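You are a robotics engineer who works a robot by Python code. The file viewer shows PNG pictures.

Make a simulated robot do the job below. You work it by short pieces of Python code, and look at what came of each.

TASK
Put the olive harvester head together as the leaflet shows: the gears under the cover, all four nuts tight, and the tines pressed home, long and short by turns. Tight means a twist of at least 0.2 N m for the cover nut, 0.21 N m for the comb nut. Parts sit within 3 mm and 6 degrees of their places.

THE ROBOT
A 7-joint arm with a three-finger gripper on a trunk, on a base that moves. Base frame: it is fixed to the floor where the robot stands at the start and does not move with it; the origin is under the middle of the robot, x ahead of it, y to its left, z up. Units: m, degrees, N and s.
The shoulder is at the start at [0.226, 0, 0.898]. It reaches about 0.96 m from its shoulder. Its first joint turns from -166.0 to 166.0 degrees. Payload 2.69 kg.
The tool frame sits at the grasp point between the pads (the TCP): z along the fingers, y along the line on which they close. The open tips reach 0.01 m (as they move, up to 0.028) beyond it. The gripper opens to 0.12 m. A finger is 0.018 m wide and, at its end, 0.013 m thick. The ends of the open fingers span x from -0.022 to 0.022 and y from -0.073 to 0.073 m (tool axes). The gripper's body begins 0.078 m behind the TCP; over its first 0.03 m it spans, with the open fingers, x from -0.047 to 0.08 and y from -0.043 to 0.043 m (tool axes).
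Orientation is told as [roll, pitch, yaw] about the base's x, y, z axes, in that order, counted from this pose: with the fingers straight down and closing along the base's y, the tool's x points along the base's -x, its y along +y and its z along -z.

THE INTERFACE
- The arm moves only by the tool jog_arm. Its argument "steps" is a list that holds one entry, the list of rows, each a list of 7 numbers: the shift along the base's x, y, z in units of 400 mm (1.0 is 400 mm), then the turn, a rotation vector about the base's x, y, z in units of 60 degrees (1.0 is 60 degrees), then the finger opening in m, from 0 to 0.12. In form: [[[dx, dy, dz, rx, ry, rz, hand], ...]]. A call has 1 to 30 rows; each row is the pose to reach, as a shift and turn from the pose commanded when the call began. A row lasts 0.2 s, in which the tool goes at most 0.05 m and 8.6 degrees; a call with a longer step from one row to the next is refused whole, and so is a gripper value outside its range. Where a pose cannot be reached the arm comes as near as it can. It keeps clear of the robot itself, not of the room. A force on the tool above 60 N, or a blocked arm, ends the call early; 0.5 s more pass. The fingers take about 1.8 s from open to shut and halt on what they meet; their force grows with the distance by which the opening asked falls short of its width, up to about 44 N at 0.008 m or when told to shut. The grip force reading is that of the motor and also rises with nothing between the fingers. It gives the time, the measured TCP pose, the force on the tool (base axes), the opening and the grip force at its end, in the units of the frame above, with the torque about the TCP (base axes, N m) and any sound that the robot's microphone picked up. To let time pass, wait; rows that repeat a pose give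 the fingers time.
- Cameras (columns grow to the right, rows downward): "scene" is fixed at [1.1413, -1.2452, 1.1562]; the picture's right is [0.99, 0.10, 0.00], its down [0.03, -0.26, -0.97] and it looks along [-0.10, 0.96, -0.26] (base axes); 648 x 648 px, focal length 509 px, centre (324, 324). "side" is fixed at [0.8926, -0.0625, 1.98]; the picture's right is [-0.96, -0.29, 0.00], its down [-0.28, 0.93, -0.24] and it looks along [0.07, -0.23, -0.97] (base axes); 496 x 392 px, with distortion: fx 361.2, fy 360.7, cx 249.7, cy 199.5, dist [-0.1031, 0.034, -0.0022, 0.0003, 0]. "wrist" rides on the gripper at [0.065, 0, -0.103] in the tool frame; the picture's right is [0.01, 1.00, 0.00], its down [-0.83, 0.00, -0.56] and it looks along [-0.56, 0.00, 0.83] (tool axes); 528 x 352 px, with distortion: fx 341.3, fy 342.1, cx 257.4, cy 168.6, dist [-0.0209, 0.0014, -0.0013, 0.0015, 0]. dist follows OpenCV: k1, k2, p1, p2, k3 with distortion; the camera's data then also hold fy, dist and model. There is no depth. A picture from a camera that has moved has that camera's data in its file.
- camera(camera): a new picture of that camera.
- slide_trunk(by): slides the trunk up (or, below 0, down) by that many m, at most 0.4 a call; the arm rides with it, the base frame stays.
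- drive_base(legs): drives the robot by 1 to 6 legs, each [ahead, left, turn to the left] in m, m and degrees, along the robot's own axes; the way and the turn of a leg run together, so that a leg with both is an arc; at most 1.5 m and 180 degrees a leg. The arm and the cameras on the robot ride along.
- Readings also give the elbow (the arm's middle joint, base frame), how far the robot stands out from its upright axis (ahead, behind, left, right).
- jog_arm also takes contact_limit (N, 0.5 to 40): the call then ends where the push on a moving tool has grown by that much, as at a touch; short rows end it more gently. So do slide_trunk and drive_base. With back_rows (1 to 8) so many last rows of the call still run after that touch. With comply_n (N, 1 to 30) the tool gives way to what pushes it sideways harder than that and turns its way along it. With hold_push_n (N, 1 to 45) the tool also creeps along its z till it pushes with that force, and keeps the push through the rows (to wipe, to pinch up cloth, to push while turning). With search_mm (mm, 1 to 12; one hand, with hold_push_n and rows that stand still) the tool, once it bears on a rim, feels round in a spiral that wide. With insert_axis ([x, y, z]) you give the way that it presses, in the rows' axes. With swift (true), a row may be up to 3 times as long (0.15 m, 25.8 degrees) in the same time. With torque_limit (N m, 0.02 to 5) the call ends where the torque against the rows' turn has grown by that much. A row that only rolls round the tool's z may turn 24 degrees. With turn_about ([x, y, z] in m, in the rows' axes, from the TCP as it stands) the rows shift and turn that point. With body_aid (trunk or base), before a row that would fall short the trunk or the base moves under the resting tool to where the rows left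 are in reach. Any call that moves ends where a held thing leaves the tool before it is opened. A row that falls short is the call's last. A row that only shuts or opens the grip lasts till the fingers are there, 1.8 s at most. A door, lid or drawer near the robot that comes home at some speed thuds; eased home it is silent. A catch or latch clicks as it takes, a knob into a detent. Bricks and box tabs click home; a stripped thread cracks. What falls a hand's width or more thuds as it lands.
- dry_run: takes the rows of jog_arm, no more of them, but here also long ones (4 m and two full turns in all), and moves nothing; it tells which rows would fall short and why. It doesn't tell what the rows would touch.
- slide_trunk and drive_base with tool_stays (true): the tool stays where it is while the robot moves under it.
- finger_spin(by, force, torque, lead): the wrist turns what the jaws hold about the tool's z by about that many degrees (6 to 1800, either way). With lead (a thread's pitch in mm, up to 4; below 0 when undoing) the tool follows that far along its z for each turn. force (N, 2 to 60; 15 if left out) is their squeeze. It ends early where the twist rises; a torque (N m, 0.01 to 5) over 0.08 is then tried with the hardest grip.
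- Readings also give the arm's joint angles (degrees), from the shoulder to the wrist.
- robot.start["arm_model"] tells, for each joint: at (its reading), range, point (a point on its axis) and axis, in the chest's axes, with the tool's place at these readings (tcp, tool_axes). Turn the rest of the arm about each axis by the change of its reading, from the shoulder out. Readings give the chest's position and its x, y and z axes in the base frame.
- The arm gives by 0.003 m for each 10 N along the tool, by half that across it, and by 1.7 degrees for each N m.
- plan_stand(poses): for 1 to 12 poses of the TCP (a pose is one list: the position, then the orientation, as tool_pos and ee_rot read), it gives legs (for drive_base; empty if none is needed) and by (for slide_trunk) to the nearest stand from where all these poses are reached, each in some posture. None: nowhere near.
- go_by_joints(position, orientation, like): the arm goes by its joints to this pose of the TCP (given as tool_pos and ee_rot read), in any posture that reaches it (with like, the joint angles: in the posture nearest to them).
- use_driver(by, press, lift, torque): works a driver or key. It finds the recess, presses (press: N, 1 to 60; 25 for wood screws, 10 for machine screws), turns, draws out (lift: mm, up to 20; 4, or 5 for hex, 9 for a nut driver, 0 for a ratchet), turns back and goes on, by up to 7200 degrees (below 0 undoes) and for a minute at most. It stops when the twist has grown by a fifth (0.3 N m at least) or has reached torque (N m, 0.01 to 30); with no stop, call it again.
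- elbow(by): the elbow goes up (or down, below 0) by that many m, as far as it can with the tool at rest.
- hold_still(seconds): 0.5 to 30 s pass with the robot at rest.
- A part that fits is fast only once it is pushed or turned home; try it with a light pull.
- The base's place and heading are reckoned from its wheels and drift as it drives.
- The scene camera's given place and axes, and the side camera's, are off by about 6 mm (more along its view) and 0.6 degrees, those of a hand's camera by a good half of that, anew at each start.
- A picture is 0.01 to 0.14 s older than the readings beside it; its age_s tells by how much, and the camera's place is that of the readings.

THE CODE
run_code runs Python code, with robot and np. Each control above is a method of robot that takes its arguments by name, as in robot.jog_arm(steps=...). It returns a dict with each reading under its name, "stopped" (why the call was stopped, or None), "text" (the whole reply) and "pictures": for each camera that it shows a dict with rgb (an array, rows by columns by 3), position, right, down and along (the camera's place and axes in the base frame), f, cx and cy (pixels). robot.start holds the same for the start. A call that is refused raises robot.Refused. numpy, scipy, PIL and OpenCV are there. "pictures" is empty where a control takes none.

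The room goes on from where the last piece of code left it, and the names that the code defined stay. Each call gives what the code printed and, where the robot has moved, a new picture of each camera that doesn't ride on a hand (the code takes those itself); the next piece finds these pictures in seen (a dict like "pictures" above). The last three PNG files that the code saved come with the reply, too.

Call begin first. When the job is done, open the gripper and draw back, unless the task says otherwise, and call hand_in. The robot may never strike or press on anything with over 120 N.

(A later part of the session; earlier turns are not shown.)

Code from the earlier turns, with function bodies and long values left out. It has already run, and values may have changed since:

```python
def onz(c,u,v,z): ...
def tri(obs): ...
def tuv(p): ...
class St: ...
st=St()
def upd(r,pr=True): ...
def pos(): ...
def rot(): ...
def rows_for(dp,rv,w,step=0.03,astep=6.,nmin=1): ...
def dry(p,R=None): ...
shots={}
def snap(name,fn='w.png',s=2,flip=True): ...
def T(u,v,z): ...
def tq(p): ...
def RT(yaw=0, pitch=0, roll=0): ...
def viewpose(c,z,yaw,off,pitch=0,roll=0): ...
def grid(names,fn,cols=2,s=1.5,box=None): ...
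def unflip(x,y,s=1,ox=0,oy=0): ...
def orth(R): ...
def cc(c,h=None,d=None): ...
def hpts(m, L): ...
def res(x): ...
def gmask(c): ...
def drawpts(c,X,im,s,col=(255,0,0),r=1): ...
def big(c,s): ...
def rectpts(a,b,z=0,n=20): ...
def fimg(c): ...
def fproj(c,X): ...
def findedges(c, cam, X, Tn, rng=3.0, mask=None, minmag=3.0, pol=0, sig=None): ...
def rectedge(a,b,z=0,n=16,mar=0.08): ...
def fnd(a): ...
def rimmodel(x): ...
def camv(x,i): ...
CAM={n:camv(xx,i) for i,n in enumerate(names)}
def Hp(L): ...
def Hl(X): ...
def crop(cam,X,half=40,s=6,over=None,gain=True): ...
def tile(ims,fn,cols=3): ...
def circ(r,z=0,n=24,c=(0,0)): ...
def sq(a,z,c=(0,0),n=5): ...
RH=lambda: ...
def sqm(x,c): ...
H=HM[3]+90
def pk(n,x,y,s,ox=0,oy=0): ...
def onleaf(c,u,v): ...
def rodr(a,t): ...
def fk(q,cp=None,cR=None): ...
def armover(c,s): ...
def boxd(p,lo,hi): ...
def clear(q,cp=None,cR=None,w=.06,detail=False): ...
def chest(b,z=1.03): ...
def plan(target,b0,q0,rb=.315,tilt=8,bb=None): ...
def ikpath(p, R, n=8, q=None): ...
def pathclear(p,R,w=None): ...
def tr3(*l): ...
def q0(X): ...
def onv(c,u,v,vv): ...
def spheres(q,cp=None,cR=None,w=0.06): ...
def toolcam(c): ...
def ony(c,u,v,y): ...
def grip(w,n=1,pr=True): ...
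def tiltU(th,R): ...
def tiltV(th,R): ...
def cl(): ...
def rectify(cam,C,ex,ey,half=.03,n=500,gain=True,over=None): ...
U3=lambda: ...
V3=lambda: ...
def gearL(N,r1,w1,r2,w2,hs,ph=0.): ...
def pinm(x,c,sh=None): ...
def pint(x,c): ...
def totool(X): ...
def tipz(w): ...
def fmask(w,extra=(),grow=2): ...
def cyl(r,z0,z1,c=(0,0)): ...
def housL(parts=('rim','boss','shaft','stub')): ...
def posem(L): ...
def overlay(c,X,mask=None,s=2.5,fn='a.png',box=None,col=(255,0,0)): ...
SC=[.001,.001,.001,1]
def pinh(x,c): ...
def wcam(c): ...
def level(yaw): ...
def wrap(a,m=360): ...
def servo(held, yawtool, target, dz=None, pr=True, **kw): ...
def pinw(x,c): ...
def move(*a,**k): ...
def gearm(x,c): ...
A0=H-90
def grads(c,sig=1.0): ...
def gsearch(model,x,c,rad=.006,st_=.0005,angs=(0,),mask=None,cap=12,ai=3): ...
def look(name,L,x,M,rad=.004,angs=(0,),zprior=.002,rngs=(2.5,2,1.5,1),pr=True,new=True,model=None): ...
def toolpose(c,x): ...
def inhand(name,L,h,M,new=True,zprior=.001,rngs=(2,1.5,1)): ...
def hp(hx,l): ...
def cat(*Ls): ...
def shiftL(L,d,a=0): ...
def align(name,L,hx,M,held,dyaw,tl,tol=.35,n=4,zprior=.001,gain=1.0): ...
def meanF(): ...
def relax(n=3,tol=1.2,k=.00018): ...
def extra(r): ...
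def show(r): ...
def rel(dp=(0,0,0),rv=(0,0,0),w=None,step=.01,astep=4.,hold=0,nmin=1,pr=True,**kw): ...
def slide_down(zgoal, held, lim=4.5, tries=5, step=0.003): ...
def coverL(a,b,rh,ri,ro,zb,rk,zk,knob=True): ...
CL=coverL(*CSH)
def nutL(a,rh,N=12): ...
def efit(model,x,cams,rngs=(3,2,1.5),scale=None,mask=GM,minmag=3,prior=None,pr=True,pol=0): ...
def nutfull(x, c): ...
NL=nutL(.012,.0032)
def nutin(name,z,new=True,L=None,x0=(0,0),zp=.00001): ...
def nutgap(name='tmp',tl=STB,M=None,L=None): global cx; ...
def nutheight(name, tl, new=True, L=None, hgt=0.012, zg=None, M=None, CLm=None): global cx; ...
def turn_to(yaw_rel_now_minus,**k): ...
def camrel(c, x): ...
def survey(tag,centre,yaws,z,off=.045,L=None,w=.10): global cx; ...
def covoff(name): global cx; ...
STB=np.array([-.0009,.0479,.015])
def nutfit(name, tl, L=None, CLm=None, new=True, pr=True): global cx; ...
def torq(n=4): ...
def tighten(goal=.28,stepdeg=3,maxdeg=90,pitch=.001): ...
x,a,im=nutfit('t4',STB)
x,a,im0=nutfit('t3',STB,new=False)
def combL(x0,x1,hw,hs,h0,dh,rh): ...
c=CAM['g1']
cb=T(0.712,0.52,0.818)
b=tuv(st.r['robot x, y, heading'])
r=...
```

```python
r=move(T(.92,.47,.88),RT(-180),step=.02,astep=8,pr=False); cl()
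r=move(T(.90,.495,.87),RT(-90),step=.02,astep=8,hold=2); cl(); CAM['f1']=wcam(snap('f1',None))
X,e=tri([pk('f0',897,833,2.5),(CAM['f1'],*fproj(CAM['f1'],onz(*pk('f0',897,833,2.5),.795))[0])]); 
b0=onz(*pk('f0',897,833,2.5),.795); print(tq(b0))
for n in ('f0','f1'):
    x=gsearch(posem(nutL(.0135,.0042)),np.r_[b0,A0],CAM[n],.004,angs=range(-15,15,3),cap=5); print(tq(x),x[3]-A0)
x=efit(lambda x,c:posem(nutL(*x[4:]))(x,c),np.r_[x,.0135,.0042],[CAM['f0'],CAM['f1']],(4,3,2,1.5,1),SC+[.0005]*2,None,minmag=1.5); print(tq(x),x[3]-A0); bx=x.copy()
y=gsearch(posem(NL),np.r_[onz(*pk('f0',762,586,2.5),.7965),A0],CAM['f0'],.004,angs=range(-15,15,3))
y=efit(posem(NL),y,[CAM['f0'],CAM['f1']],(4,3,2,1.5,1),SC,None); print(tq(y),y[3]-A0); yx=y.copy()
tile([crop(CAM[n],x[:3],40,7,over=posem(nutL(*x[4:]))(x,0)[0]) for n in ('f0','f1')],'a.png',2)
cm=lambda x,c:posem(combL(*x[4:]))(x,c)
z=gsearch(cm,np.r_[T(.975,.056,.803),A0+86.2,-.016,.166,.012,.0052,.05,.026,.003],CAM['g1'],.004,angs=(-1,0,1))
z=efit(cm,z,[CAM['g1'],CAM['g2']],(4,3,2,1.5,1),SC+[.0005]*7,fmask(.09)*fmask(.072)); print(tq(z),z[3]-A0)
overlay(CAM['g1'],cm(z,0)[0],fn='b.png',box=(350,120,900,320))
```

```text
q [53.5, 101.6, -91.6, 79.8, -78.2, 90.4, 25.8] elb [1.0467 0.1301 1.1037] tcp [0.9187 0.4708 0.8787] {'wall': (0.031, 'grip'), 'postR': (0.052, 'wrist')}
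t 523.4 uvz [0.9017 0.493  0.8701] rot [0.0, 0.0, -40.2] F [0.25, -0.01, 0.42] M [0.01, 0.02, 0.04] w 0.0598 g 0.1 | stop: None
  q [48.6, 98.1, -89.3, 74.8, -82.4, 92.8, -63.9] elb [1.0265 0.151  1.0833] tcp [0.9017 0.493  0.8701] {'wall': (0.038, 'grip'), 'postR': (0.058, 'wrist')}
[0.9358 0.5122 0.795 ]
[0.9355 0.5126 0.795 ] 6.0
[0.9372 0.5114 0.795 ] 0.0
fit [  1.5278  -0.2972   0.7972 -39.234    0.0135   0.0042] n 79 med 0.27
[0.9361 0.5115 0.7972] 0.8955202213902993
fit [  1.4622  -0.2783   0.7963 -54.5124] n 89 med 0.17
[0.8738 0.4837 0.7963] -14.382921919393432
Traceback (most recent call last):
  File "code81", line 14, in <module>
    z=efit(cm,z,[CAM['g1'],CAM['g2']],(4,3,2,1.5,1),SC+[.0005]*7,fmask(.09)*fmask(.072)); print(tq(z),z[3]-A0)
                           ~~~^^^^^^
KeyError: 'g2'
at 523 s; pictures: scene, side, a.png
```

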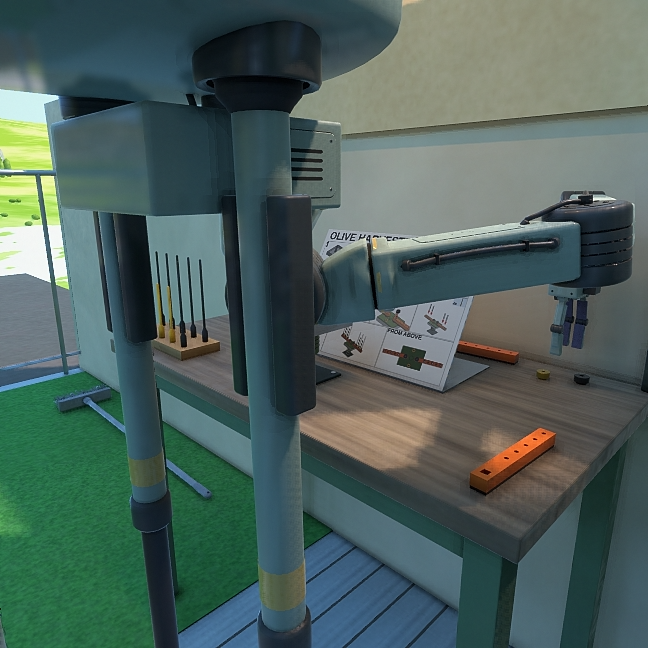

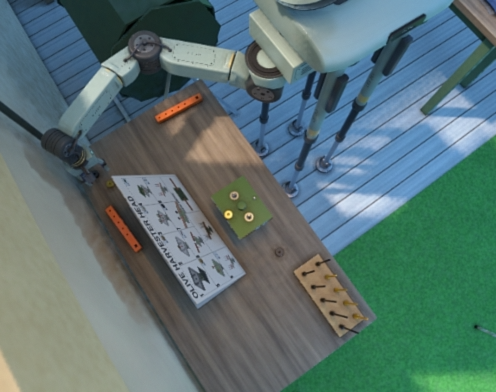

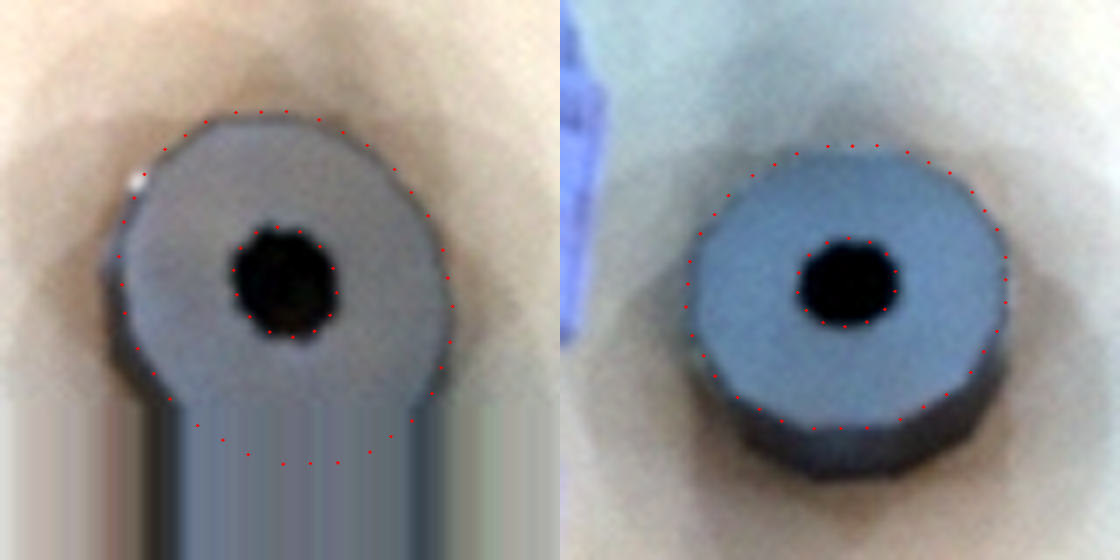

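```python
BL=nutL(.0135,.0042); NTOP=.7965
def pick_nut(x,L,a,yawref,tag,wopen=None,zt=.018):
    x=np.array(x,float); x[2]=NTOP; x[3]=yawref+wrap(x[3]-yawref,30); h=np.array([0,.0003,zt]); wo=wopen or 2*a+.014; M=fmask(wo,grow=0)
    servo(h,x[3],x[:3]+[0,0,.035],w=wo,step=.015,astep=7,hold=1,pr=False)
    servo(h,x[3],x[:3]+[0,0,.016],step=.008,hold=2,pr=False)
    x[2]=NTOP; c,x=look(tag+'a',L,x,M,.005,range(-6,7,3),zprior=.0003,pr=False); print(' ',toolpose(c,x))
    r=servo(h,x[3],x[:3],step=.003,contact_limit=3,pr=False); show(r)
    for i in range(3):
        x[2]=NTOP; c,x=look(tag+'b',L,x,M,.004,zprior=.0003,pr=False); t=toolpose(c,x); print(' ',t)
        if abs(t[0])<.0006 and abs(t[1]-h[1])<.0015 or i==2: break
        rel(c['tR']@(t[:3]-h)*[.8,.8,0],hold=2,pr=False)
    rel(w=2*a+.005,pr=False); rel(w=2*a-.010,hold=2)
    rel([0,0,.035],step=.01,pr=False)
    nh,im=nutin(tag+'c',t[2],L=L); return nh,im
nh,im=pick_nut(bx[:4],BL,.0135,A0,'b1'); cl(); tile([im],'a.png',1)
```

```text
[ 0.0007 -0.001   0.0351 -3.8353]
t 527.3 uvz [0.9364 0.5112 0.815 ] rot [-0.2, 0.2, -35.3] F [0.5, -0.3, 0.3] M [0.05, -0.01, 0.01] w 0.0417 g 0.1 | stop: None
  [ -0.0001   0.001    0.0185 -11.5825]
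t 529.3 uvz [0.9347 0.5102 0.8158] rot [-0.3, 0.2, -35.3] F [-0.19, 0.16, 0.13] M [0.04, 0.02, -0.01] w 0.0256 g 42.0 | stop: None
fit [-0.0005  0.0005  0.0185  2.4161] n 39 med 0.27
  q [47.5, 96.2, -90.8, 67.4, -83.6, 91.8, -75.2] elb [1.0232 0.1602 1.0699] tcp [0.9336 0.5106 0.8499] {'wall': (0.032, 'wrist'), 'postR': (0.019, 'wrist')}
at 531 s; pictures: scene, side, a.png
```

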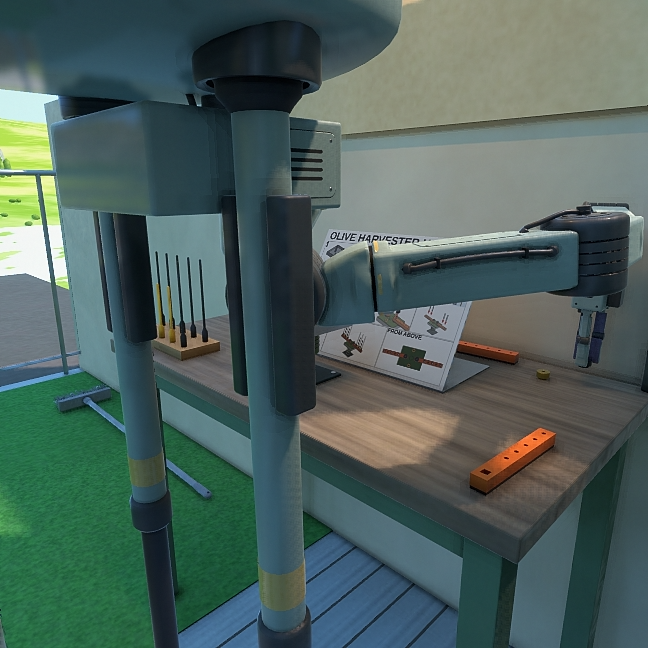

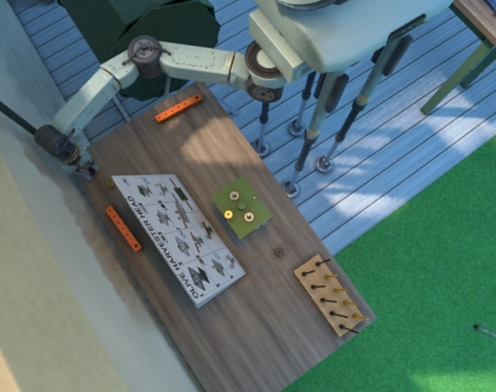

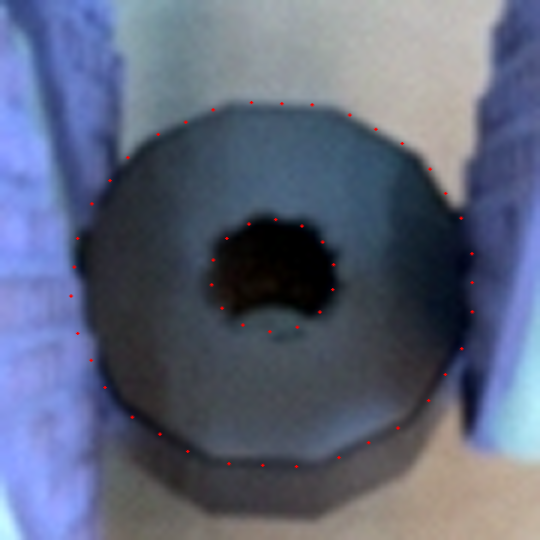

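```python
r=move(T(.92,.42,.88),RT(-90),step=.02,pr=False)
p=T(.87,.21,.83); t=dry(p,RT(-90)); print(t)
r=move(T(.87,.21,.87),RT(-90),step=.025,pr=False); r=move(p,RT(-90),step=.012)
r=rel([0,0,-.02],step=.002,contact_limit=3); PARKB=pos().copy()
r=rel(w=.04,hold=1,pr=False); r=rel([0,0,.07],step=.015,pr=False)
r=move(T(.90,.38,.93),RT(-180),step=.025,astep=8,pr=False)
r=move(T(.88,.49,.92),RT(-268),step=.02,astep=8,w=.045); cl()
r=upd(robot.elbow(by=.1),False); cl()
r=move(T(.78,.518,.91),RT(-266),step=.012,hold=2,contact_limit=8); cl()
r=upd(robot.elbow(by=.1),False); cl()
CAM['f2']=wcam(snap('f2','a.png',2.5))
z=efit(cm,z,[CAM['g1']],(4,3,2,1.5,1),SC+[.0005]*7,fmask(.09),prior=[.01,.01,.0002,5]+[.01]*7); print(tq(z),z[3]-A0)
```

```text
every row is in reach
t 535.4 uvz [0.8693 0.2073 0.8292] rot [-0.2, 0.3, -40.3] F [0.0, 0.4, 0.3] M [0.0, 0.01, -0.02] w 0.0256 g 42.2 | stop: None
t 537.8 uvz [0.8698 0.208  0.8152] rot [-0.2, 0.3, -40.3] F [0.5, 0.2, -1.3] M [0.0, -0.01, 0.01] w 0.0256 g 42.1 | stop: stopped in row 10: the force on the tool changed by as much as was ask
t 546.0 uvz [0.879  0.4889 0.9191] rot [0.2, 0.5, 141.8] F [-0.1, 0.1, 0.3] M [0.02, -0.07, -0.01] w 0.045 g 0.1 | stop: None
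  q [46.5, 110.0, -97.0, 74.3, -69.3, 89.5, 114.0] elb [1.0079 0.1525 1.1494] tcp [0.879  0.4889 0.9191] {'wall': (0.05, 'grip'), 'panel': (0.055, 'wrist'), 'postR': (0.055, 'grip')}
  q [42.0, 123.1, -117.3, 74.5, -50.3, 77.3, 107.0] elb [0.9721 0.1425 1.2137] tcp [0.8793 0.4889 0.9191] {'wall': (0.049, 'grip'), 'panel': (0.056, 'wrist'), 'postR': (0.055, 'grip')}
t 551.8 uvz [0.7805 0.5169 0.9096] rot [-0.1, -0.3, 143.8] F [0.52, 0.0, 0.1] M [-0.03, 0.01, -0.01] w 0.045 g 0.0 | stop: None
  q [33.0, 113.1, -105.9, 68.6, -62.4, 84.5, 116.7] elb [0.9362 0.1944 1.1611] tcp [0.7805 0.5169 0.9096] {'leaf': (0.049, 'grip'), 'wall': (0.02, 'grip')}
  q [27.8, 122.8, -124.3, 68.6, -45.4, 75.7, 110.3] elb [0.9036 0.1858 1.204 ] tcp [0.7785 0.5175 0.9096] {'leaf': (0.049, 'grip'), 'wall': (0.021, 'grip')}
fit [ 1.2638 -0.6698  0.803  46.1528 -0.016   0.1655  0.0121  0.0046  0.0494  0.0257  0.0025] n 101 med 0.08
[0.9744 0.0565 0.803 ] 86.2823159377264
at 553 s; pictures: scene, side, a.png
```

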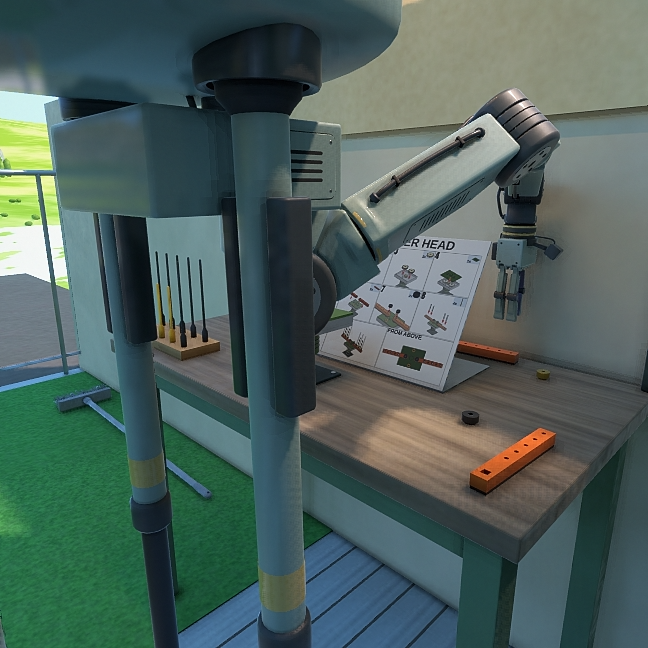

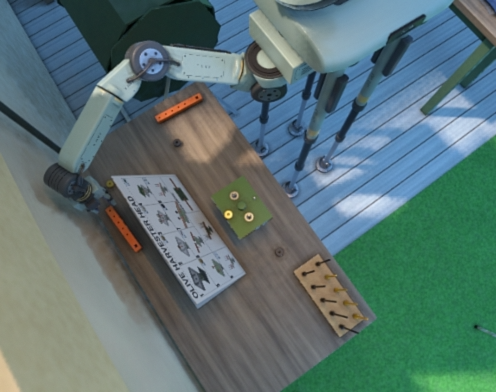

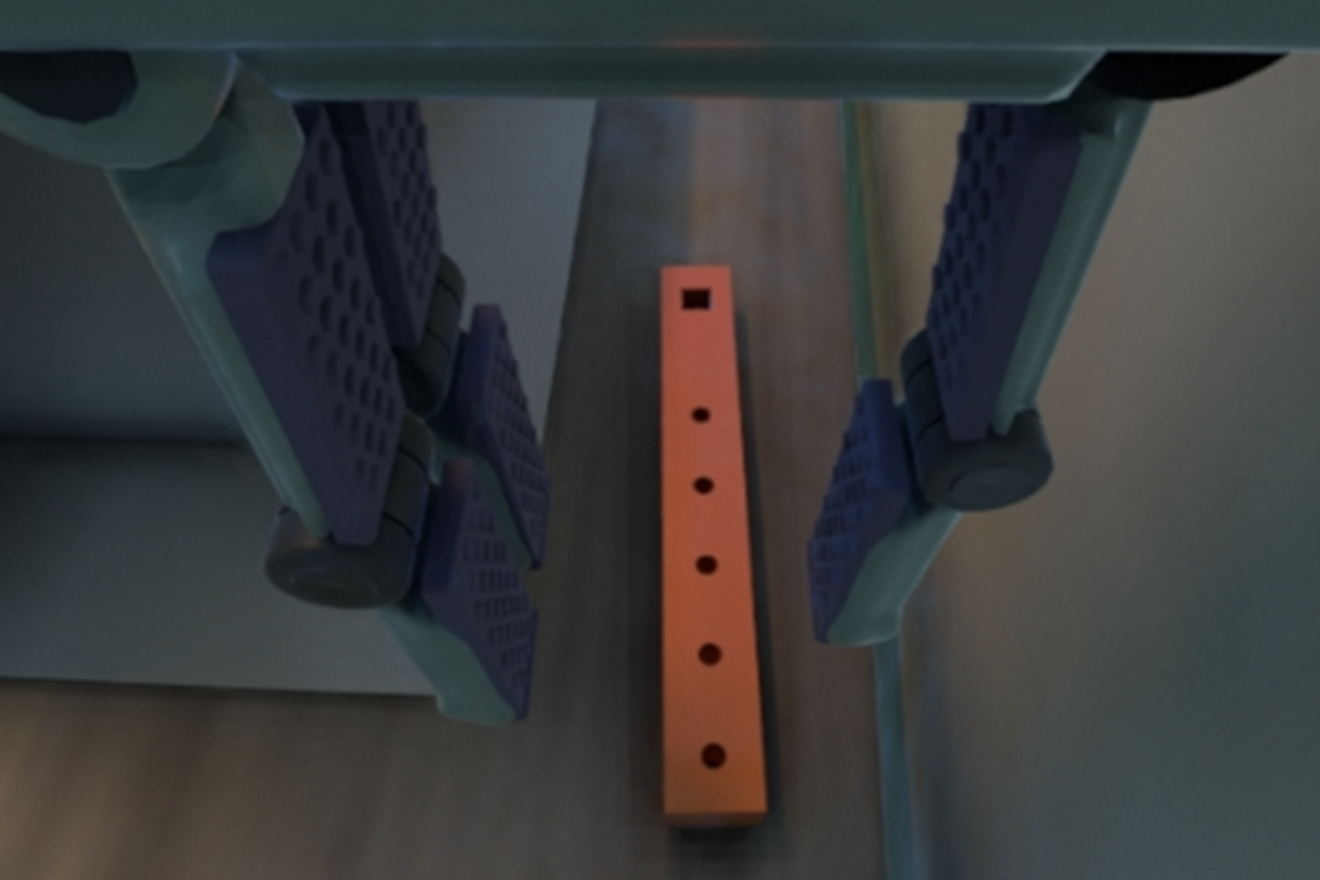

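```python
z2=gsearch(cm,np.r_[T(.634,.513,.803),A0+5,z[4:]],CAM['f2'],.006,angs=(-1,0,1))
z2=efit(cm,z2,[CAM['f2']],(4,3,2,1.5,1),SC+[.0005]*7,fmask(.045),prior=[.01,.01,.01,5]+[.01]*4+[.00001*100,.01,.01]); print(tq(z2),z2[3]-A0)
z2[8]=.05; z2[9]=.026
z2=efit(cm,z2,[CAM['f2']],(3,2,1.5,1),SC+[.0005]*7,fmask(.045),prior=[.01,.01,.01,5]+[.01]*4+[.00001,.00001,.01]); print(tq(z2),z2[3]-A0)
KSH=z2[4:].copy(); KL=combL(*KSH); kx=z2[:4].copy()
hk=np.array([-.083,0,.014])   # square hole (top face) in the tool frame
for dz in (.055,.035,.02,.01):
    r=servo(hk,kx[3]+180,kx[:3]+[0,0,dz],w=.04,step=.006,contact_limit=4,pr=False); 
    if r['stopped']: break
    r=upd(robot.elbow(by=.1),False); cl()
    if dz==.035: c,kx=look('f3',KL,kx,fmask(.04),pr=False); print(toolpose(c,kx))
c,kx=look('f4',KL,kx,fmask(.04)); print(toolpose(c,kx)); overlay(c,posem(KL)(kx,c)[0])
```

```text
fit [  1.2969  -0.0987   0.8044 -35.2599  -0.0166   0.1657   0.0121   0.0047   0.0495   0.0258   0.0028] n 104 med 0.13
[0.6316 0.5144 0.8044] 4.8695877677246955
fit [  1.2955  -0.0976   0.8027 -35.2603  -0.0167   0.1671   0.0122   0.0048   0.05     0.026    0.0028] n 104 med 0.13
[0.6299 0.5144 0.8027] 4.86921140796229
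  q [17.4, 122.4, -133.7, 67.5, -40.2, 70.8, 112.3] elb [0.8541 0.2016 1.2011] tcp [0.714  0.5221 0.872 ] {'leaf': (0.051, 'fore'), 'wall': (0.018, 'wrist')}
  q [16.1, 122.1, -137.2, 68.6, -38.2, 67.2, 111.7] elb [0.8474 0.2076 1.2003] tcp [0.7126 0.5214 0.853 ] {'leaf': (0.035, 'fore'), 'wall': (0.019, 'grip')}
[  -0.0819    0.0003    0.0508 -179.9345]
  q [14.2, 122.9, -142.0, 70.0, -35.3, 64.0, 110.6] elb [0.84   0.2061 1.2027] tcp [0.7143 0.5196 0.8367] {'leaf': (0.023, 'fore'), 'wall': (0.02, 'grip')}
  q [12.2, 122.6, -145.5, 69.2, -32.6, 62.8, 109.1] elb [0.8318 0.2092 1.2002] tcp [0.7129 0.5221 0.8251] {'leaf': (0.017, 'fore'), 'wall': (0.017, 'grip')}
fit [  1.296   -0.0984   0.8011 -35.3199] n 72 med 0.24
[  -0.0825    0.001     0.024  -179.8801]
at 563 s; pictures: scene, side, a.png
```

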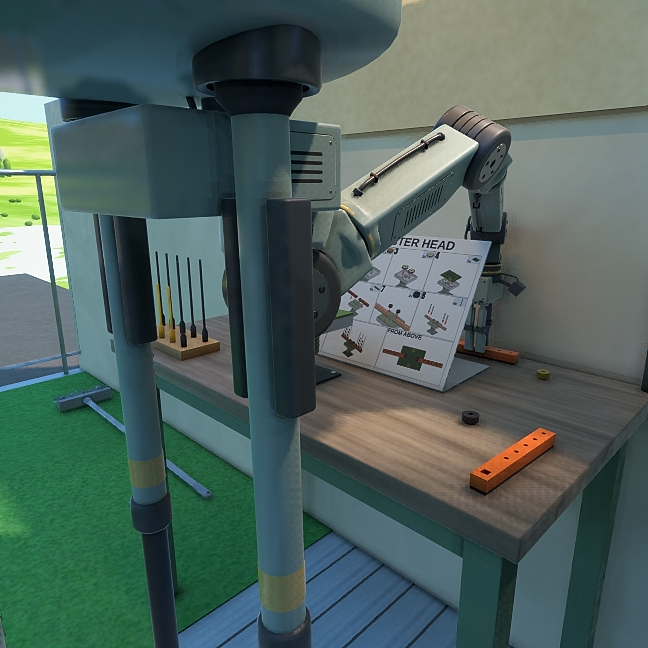

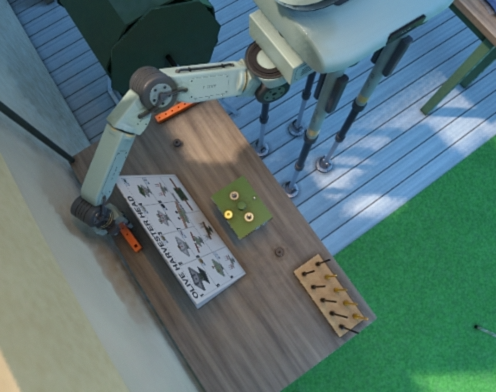

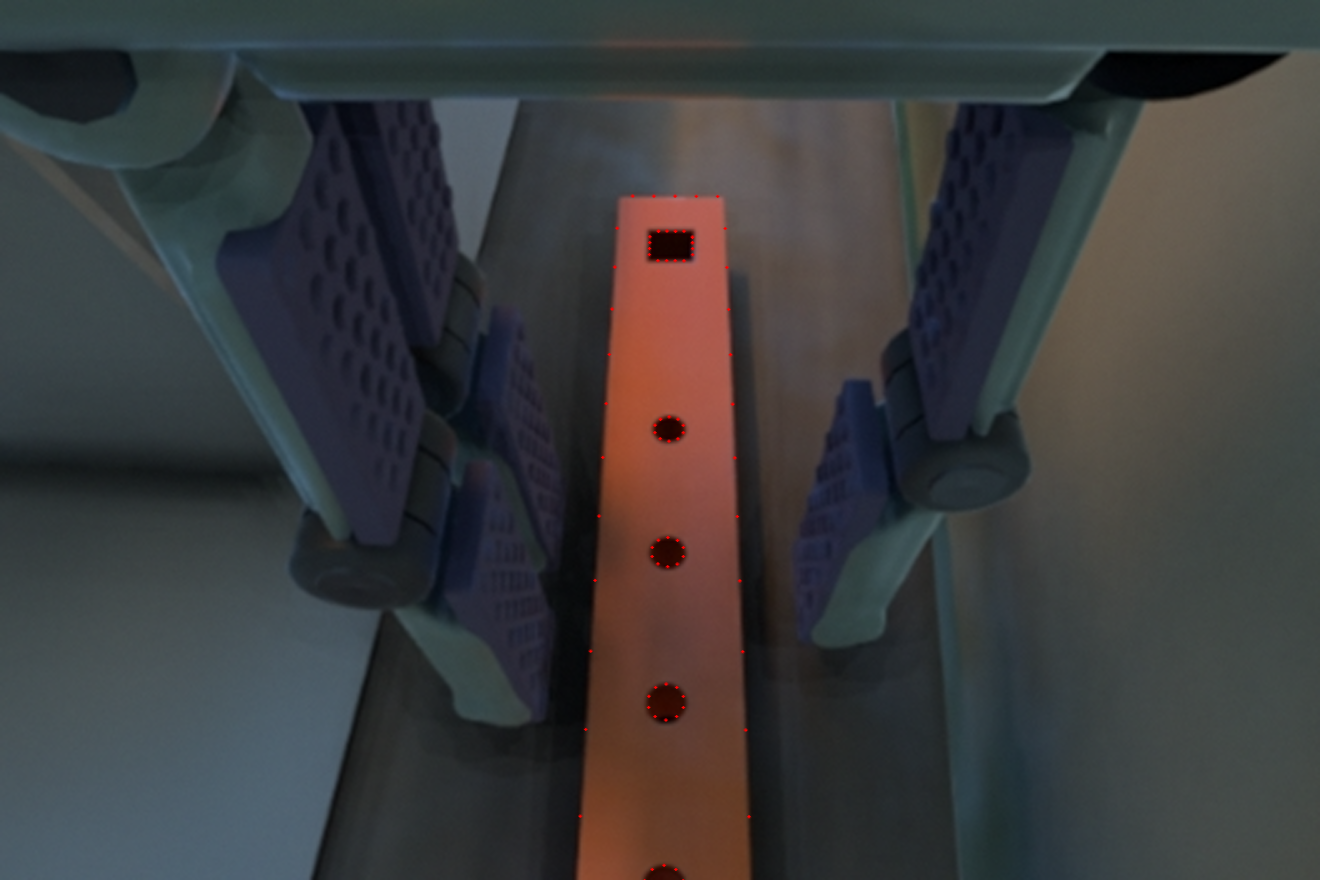

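```python
r=rel(rot()@[0,.0008,.009],step=.003,contact_limit=3); cl()
r=rel(w=.029,pr=False); r=rel(w=.012,hold=2)
r=rel([0,0,.04],step=.008); r=upd(robot.elbow(by=.1),False); cl()
c,kx2=look('f5',KL,np.r_[kx[:2],kx[2]+.031,kx[3]],fmask(.024),pr=False); kh=toolpose(c,kx2); print(kh)
r=move(T(.80,.518,.875),step=.012,contact_limit=8); cl()
r=move(T(.895,.505,.88),step=.012,contact_limit=8); cl()
kh2,m=inhand('f6',KL,kh,fmask(.024)); overlay(toolcam(shots['f6']),m(kh2,0)[0])
```

```text
t 564.1 uvz [0.7119 0.5207 0.8172] rot [0.1, 0.2, 144.7] F [-0.8, -0.6, 0.3] M [0.01, 0.01, 0.02] w 0.0404 g 0.1 | stop: None
  q [15.3, 119.8, -139.1, 69.8, -39.4, 63.7, 112.6] elb [0.8481 0.2138 1.1882] tcp [0.7119 0.5207 0.8172] {'leaf': (0.007, 'fore'), 'wall': (0.022, 'wrist'), 'table': (0.054, 'grip')}
t 566.0 uvz [0.7119 0.5206 0.8171] rot [0.1, 0.2, 144.7] F [0.22, 0.02, 0.16] M [-0.03, -0.06, -0.01] w 0.0238 g 43.7 | stop: None
t 567.3 uvz [0.7124 0.5221 0.8572] rot [0.1, 0.3, 144.7] F [0.0, -0.7, -1.5] M [-0.03, 0.01, -0.02] w 0.0238 g 44.1 | stop: None
  q [15.8, 122.8, -137.6, 68.5, -37.9, 67.8, 111.6] elb [0.8447 0.2043 1.2009] tcp [0.712  0.5221 0.8573] {'leaf': (0.039, 'fore'), 'wall': (0.019, 'wrist')}
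[  -0.0843   -0.0015    0.0239 -179.4546]
t 572.1 uvz [0.8027 0.5178 0.8763] rot [0.1, 0.2, 144.8] F [-0.6, -0.7, -0.3] M [0.0, -0.02, -0.01] w 0.0238 g 43.4 | stop: None
  q [30.4, 119.6, -123.3, 70.2, -49.3, 73.7, 109.3] elb [0.9202 0.1859 1.1926] tcp [0.8027 0.5178 0.8763] {'leaf': (0.055, 'hand'), 'wall': (0.023, 'grip')}
t 576.3 uvz [0.8933 0.5033 0.8779] rot [0.1, 0.2, 144.7] F [-0.5, 0.2, -1.3] M [-0.01, 0.0, -0.01] w 0.0238 g 44.1 | stop: None
  q [43.8, 112.1, -108.9, 71.4, -62.8, 80.6, 106.2] elb [0.9917 0.1602 1.1559] tcp [0.8933 0.5033 0.8779] {'wall': (0.036, 'grip'), 'postR': (0.032, 'grip')}
fit [  -0.0841   -0.0014    0.0237 -179.5433] n 23 med 0.25
at 576 s; pictures: scene, side, a.png
```

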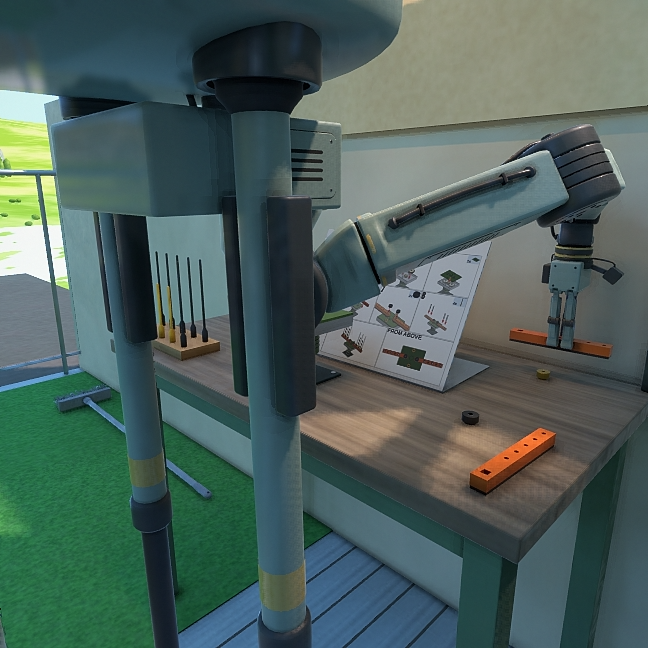

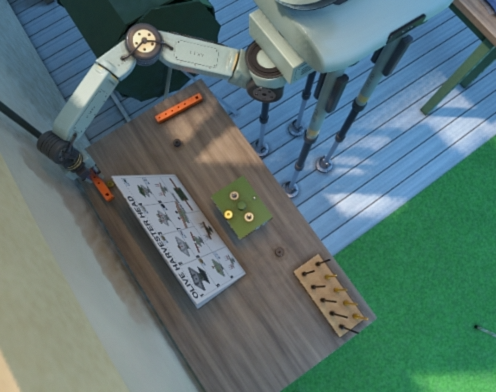

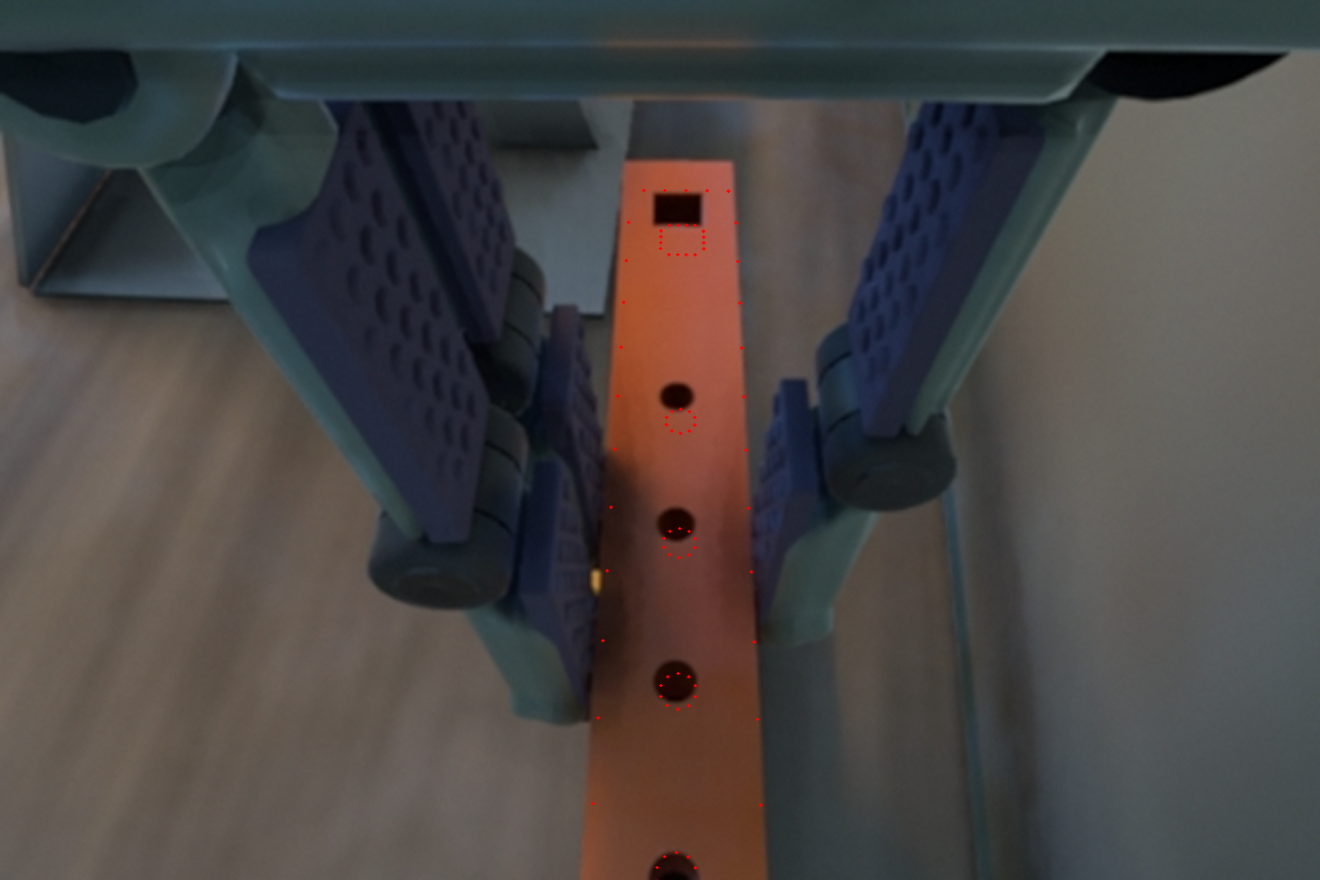

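```python
kh2,m=inhand('f6',KL,[-.0825,0,.015,180],fmask(.024),new=False,zprior=.003,rngs=(4,3,2,1.5,1))
r=move(T(.92,.45,.88),RT(-270),step=.015,pr=False)
r=move(T(.92,.32,.86),RT(-270),step=.015,pr=False); cl()
r=move(T(.92,.32,.828),RT(-270),step=.008)
r=rel([0,0,-.018],step=.002,contact_limit=4); PARKK=pos().copy()
r=rel(w=.04,hold=1,pr=False); r=rel([0,0,.07],step=.015,pr=False)
r=move(T(.90,.42,.89),RT(-170),step=.02,astep=8,pr=False)
r=move(T(.885,.47,.88),RT(-110),step=.02,astep=8,pr=False); cl()
nh,im=pick_nut(yx,NL,.012,A0-20,'y2'); cl(); tile([im],'a.png',1)
```

```text
fit [ -0.0827  -0.0006   0.0141 180.2496] n 65 med 0.29
  q [75.8, 108.1, -91.7, 114.4, -74.4, 81.1, 127.1] elb [1.1082 0.007  1.1422] tcp [0.921  0.3163 0.8606] {}
t 581.3 uvz [0.9187 0.3204 0.8272] rot [-0.2, 0.1, 139.7] F [-0.2, -1.7, -1.2] M [-0.01, -0.01, 0.02] w 0.0238 g 43.8 | stop: None
t 583.2 uvz [0.9197 0.3218 0.8163] rot [-0.2, 0.2, 139.7] F [0.9, -0.3, 0.3] M [-0.01, 0.03, -0.01] w 0.0238 g 44.4 | stop: stopped in row 7: the force on the tool changed by as much as was aske
  q [50.7, 97.4, -86.5, 81.0, -83.0, 94.8, -39.7] elb [1.0371 0.1431 1.0811] tcp [0.8852 0.4725 0.8805] {}
  [ 0.0007 -0.0003  0.0344  0.0311]
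t 594.2 uvz [0.8725 0.4832 0.813 ] rot [0.2, -0.5, -54.6] F [0.6, -0.2, -0.3] M [0.04, -0.02, -0.02] w 0.0378 g 0.1 | stop: None
  [ 0.0012 -0.0001  0.0165 -0.1936]
  [ 0.0009 -0.0002  0.0163 -0.3386]
  [-0.0012  0.0004  0.0182 -1.0206]
t 597.5 uvz [0.8709 0.483  0.8148] rot [0.1, -0.3, -54.6] F [-0.08, -0.08, -0.12] M [0.01, 0.01, -0.01] w 0.0224 g 42.7 | stop: None
fit [-0.0011  0.0003  0.0182  0.1328] n 45 med 0.15
  q [48.3, 95.4, -88.9, 80.1, -85.4, 92.2, -43.9] elb [1.0286 0.1564 1.0695] tcp [0.8689 0.4817 0.8495] {'leaf': (0.052, 'wrist'), 'wall': (0.055, 'grip')}
at 599 s; pictures: scene, side, a.png
```

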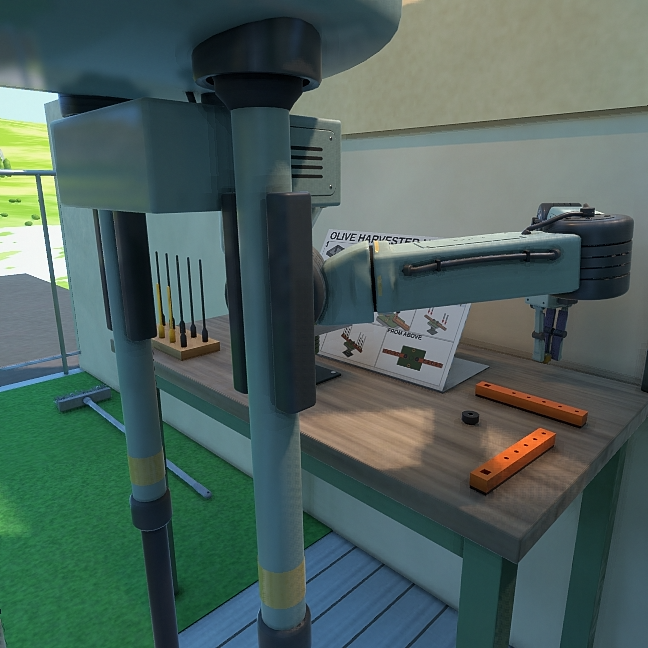

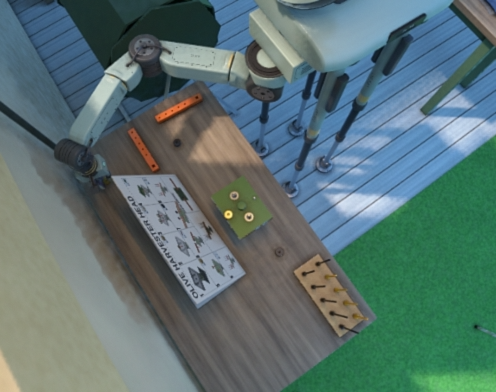

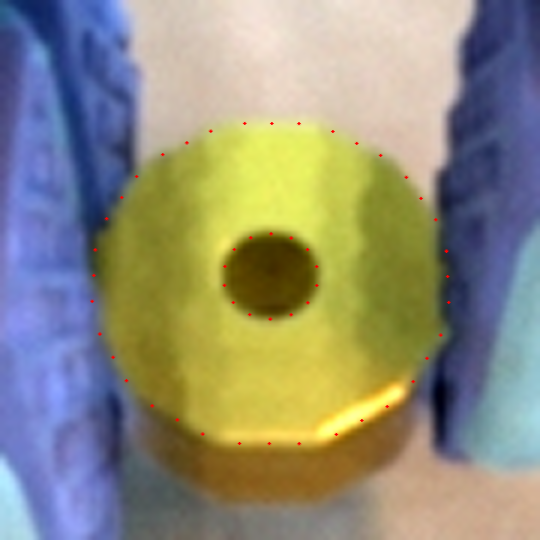

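```python
r=move(T(.89,.40,.93),RT(-110),step=.02,pr=False)
r=move(T(.80,.26,1.03),RT(-130),step=.025,pr=False); cl()
b=tuv(st.r['robot x, y, heading'])
r=upd(robot.drive_base(legs=[[-0.47-b[1],-(0.61-b[0]),0]])); extra(r); print(tuv(r['robot x, y, heading']),r['robot x, y, heading'][2]-H)
r=move(T(.56,.13,1.01),RT(-170),step=.025,hold=2); cl()
MN=fmask(.023,[cyl(.013,.017,.033)])
c,cx=look('w0',CL,np.r_[T(.5255,.164,.9135),A0],MN,.012,(-1.5,0,1.5)); print(tq(cx),cx[3]-A0)
overlay(c,posem(CL)(cx,c)[0])
```

```text
q [68.8, 112.6, -64.9, 117.3, -57.9, 99.7, 6.0] elb [1.0764 0.0412 1.1841] tcp [0.7994 0.2601 1.0278] {}
t 604.4 uvz [0.6326 0.128  1.0286] rot [0.0, 0.3, -79.8] F [0.1, -1.3, -0.9] M [-0.01, 0.0, -0.02] w 0.0224 g 42.7 | stop: None
[ 0.6173 -0.4653] -0.17051899730950737
t 606.2 uvz [0.5615 0.1284 1.0105] rot [-0.1, 0.2, -119.9] F [-0.17, 0.07, -0.74] M [0.02, 0.01, 0.0] w 0.0224 g 42.8 | stop: None
  q [58.1, 113.6, -68.1, 118.3, -58.9, 96.2, 56.2] elb [ 0.8752 -0.0426  1.1903] tcp [0.5615 0.1284 1.0105] {}
fit [  0.991   -0.2977   0.9133 -40.6247] n 53 med 0.21
[0.526  0.1651 0.9133] -0.49526135576478225
at 606 s; pictures: scene, side, a.png
```

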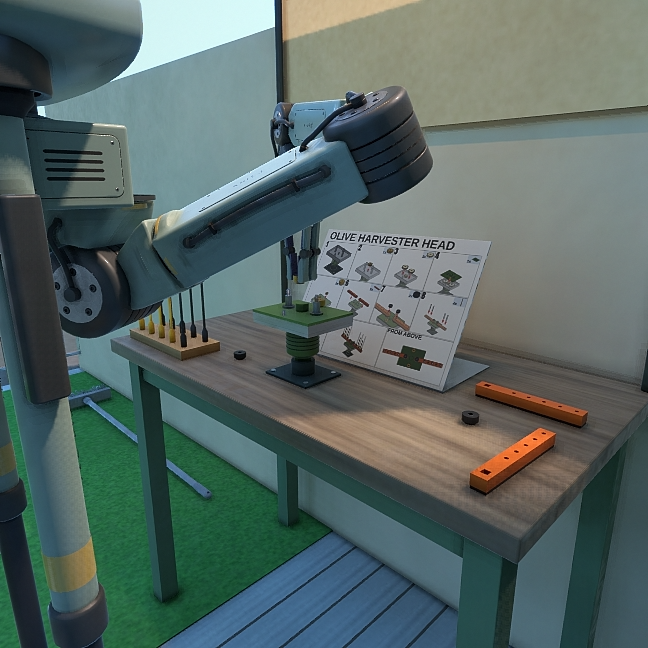

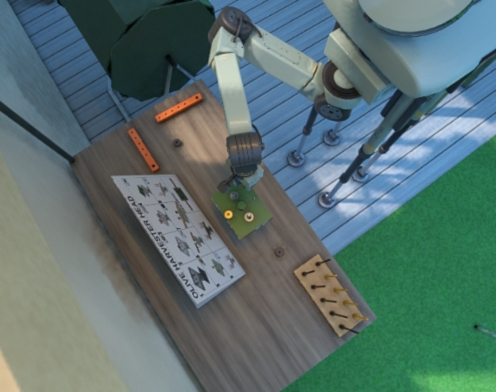

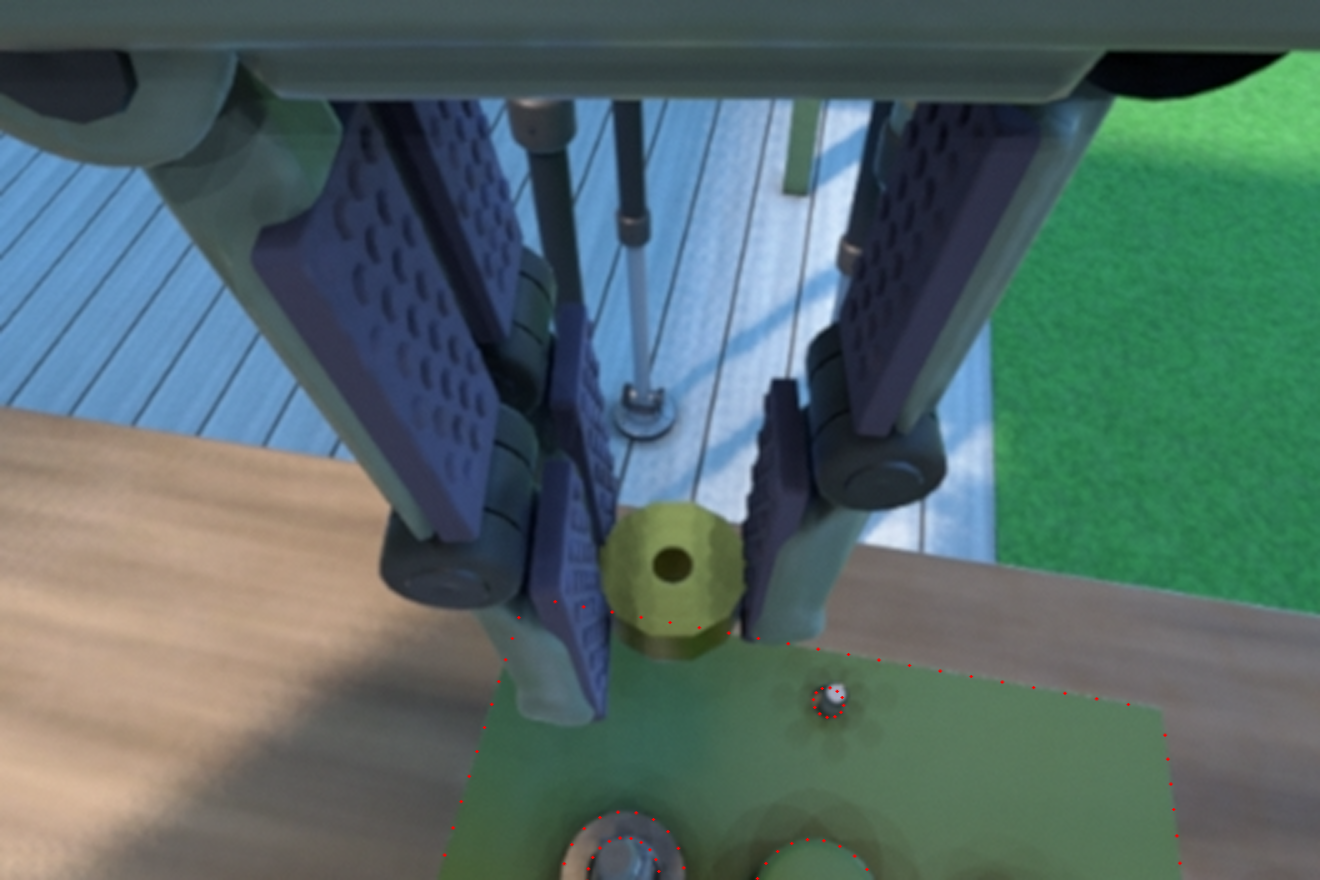

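```python
STF=np.array([-.0011,-.0462,.0095])
y=efit(lambda x,c:circ(.0022,.0095,14,x[:2]),STF[:2],[camrel(c,cx)],(2,1.5,1),None,None); STF[:2]=(STF[:2]+y)/2; print(STF)
heldn=np.array([-.0007,.0003,.0325])
r=servo(heldn,cx[3]-60,hp(cx,STF)+[0,0,.025],step=.015,hold=1)
r=servo(heldn,cx[3]-60,hp(cx,STF)+[0,0,.004],step=.008,hold=2)
c,cx=align('w1',CL,cx,MN,heldn,-60,STF,tol=.45,n=4,gain=.8)
r=rel([0,0,-.013],step=.001,contact_limit=2.5); print(r['joint angles'])
e=nutgap('w2',STF)
overlay(wcam(shots['w2']),posem(CL)(cx,c)[0])
```

```text
fit [-0.0005 -0.0462] n 14 med 0.26
[-0.0008 -0.0462  0.0095]
  shift mm (u,v,z) [-37.36  -8.99 -30.21] turn [-0.22 -0.02 19.28]
t 608.3 uvz [0.5241 0.1196 0.9805] rot [0.3, -0.2, -100.9] F [-0.3, 0.5, -0.5] M [0.04, 0.02, -0.03] w 0.0224 g 42.6 | stop: None
  shift mm (u,v,z) [  0.08  -0.19 -21.21] turn [0.25 0.26 0.27]
t 609.4 uvz [0.5219 0.1223 0.9595] rot [-0.4, 0.0, -100.4] F [-0.02, -0.18, -0.34] M [0.04, 0.0, 0.03] w 0.0224 g 42.1 | stop: None
err mm (u,v,z) [ 0.53 -2.42 -4.31] yaw -0.04 tilt [-0.4  0. ] obj [0.5238 0.1655 0.9132] -0.31
err mm (u,v,z) [-0.82  1.09 -4.53] yaw 0.02 tilt [-0.4  0. ] obj [0.5253 0.1656 0.9132] -0.25
err mm (u,v,z) [ 0.13 -0.3  -4.23] yaw -0.07 tilt [0.1 0.2] obj [0.5241 0.1667 0.9139] -0.44
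t 612.6 uvz [0.5228 0.1187 0.9549] rot [0.1, 0.2, -100.5] F [-1.1, -0.5, 0.5] M [0.0, -0.02, -0.03] w 0.0224 g 42.4 | stop: stopped in row 6: the force on the tool changed by as much as was aske
[51.8, 109.0, -73.2, 123.6, -65.2, 92.8, 45.4]
  stud top - nut bottom (u,v,z) [ 1.09  0.93 -0.28] yaw -150.4
at 613 s; pictures: scene, side, a.png
```

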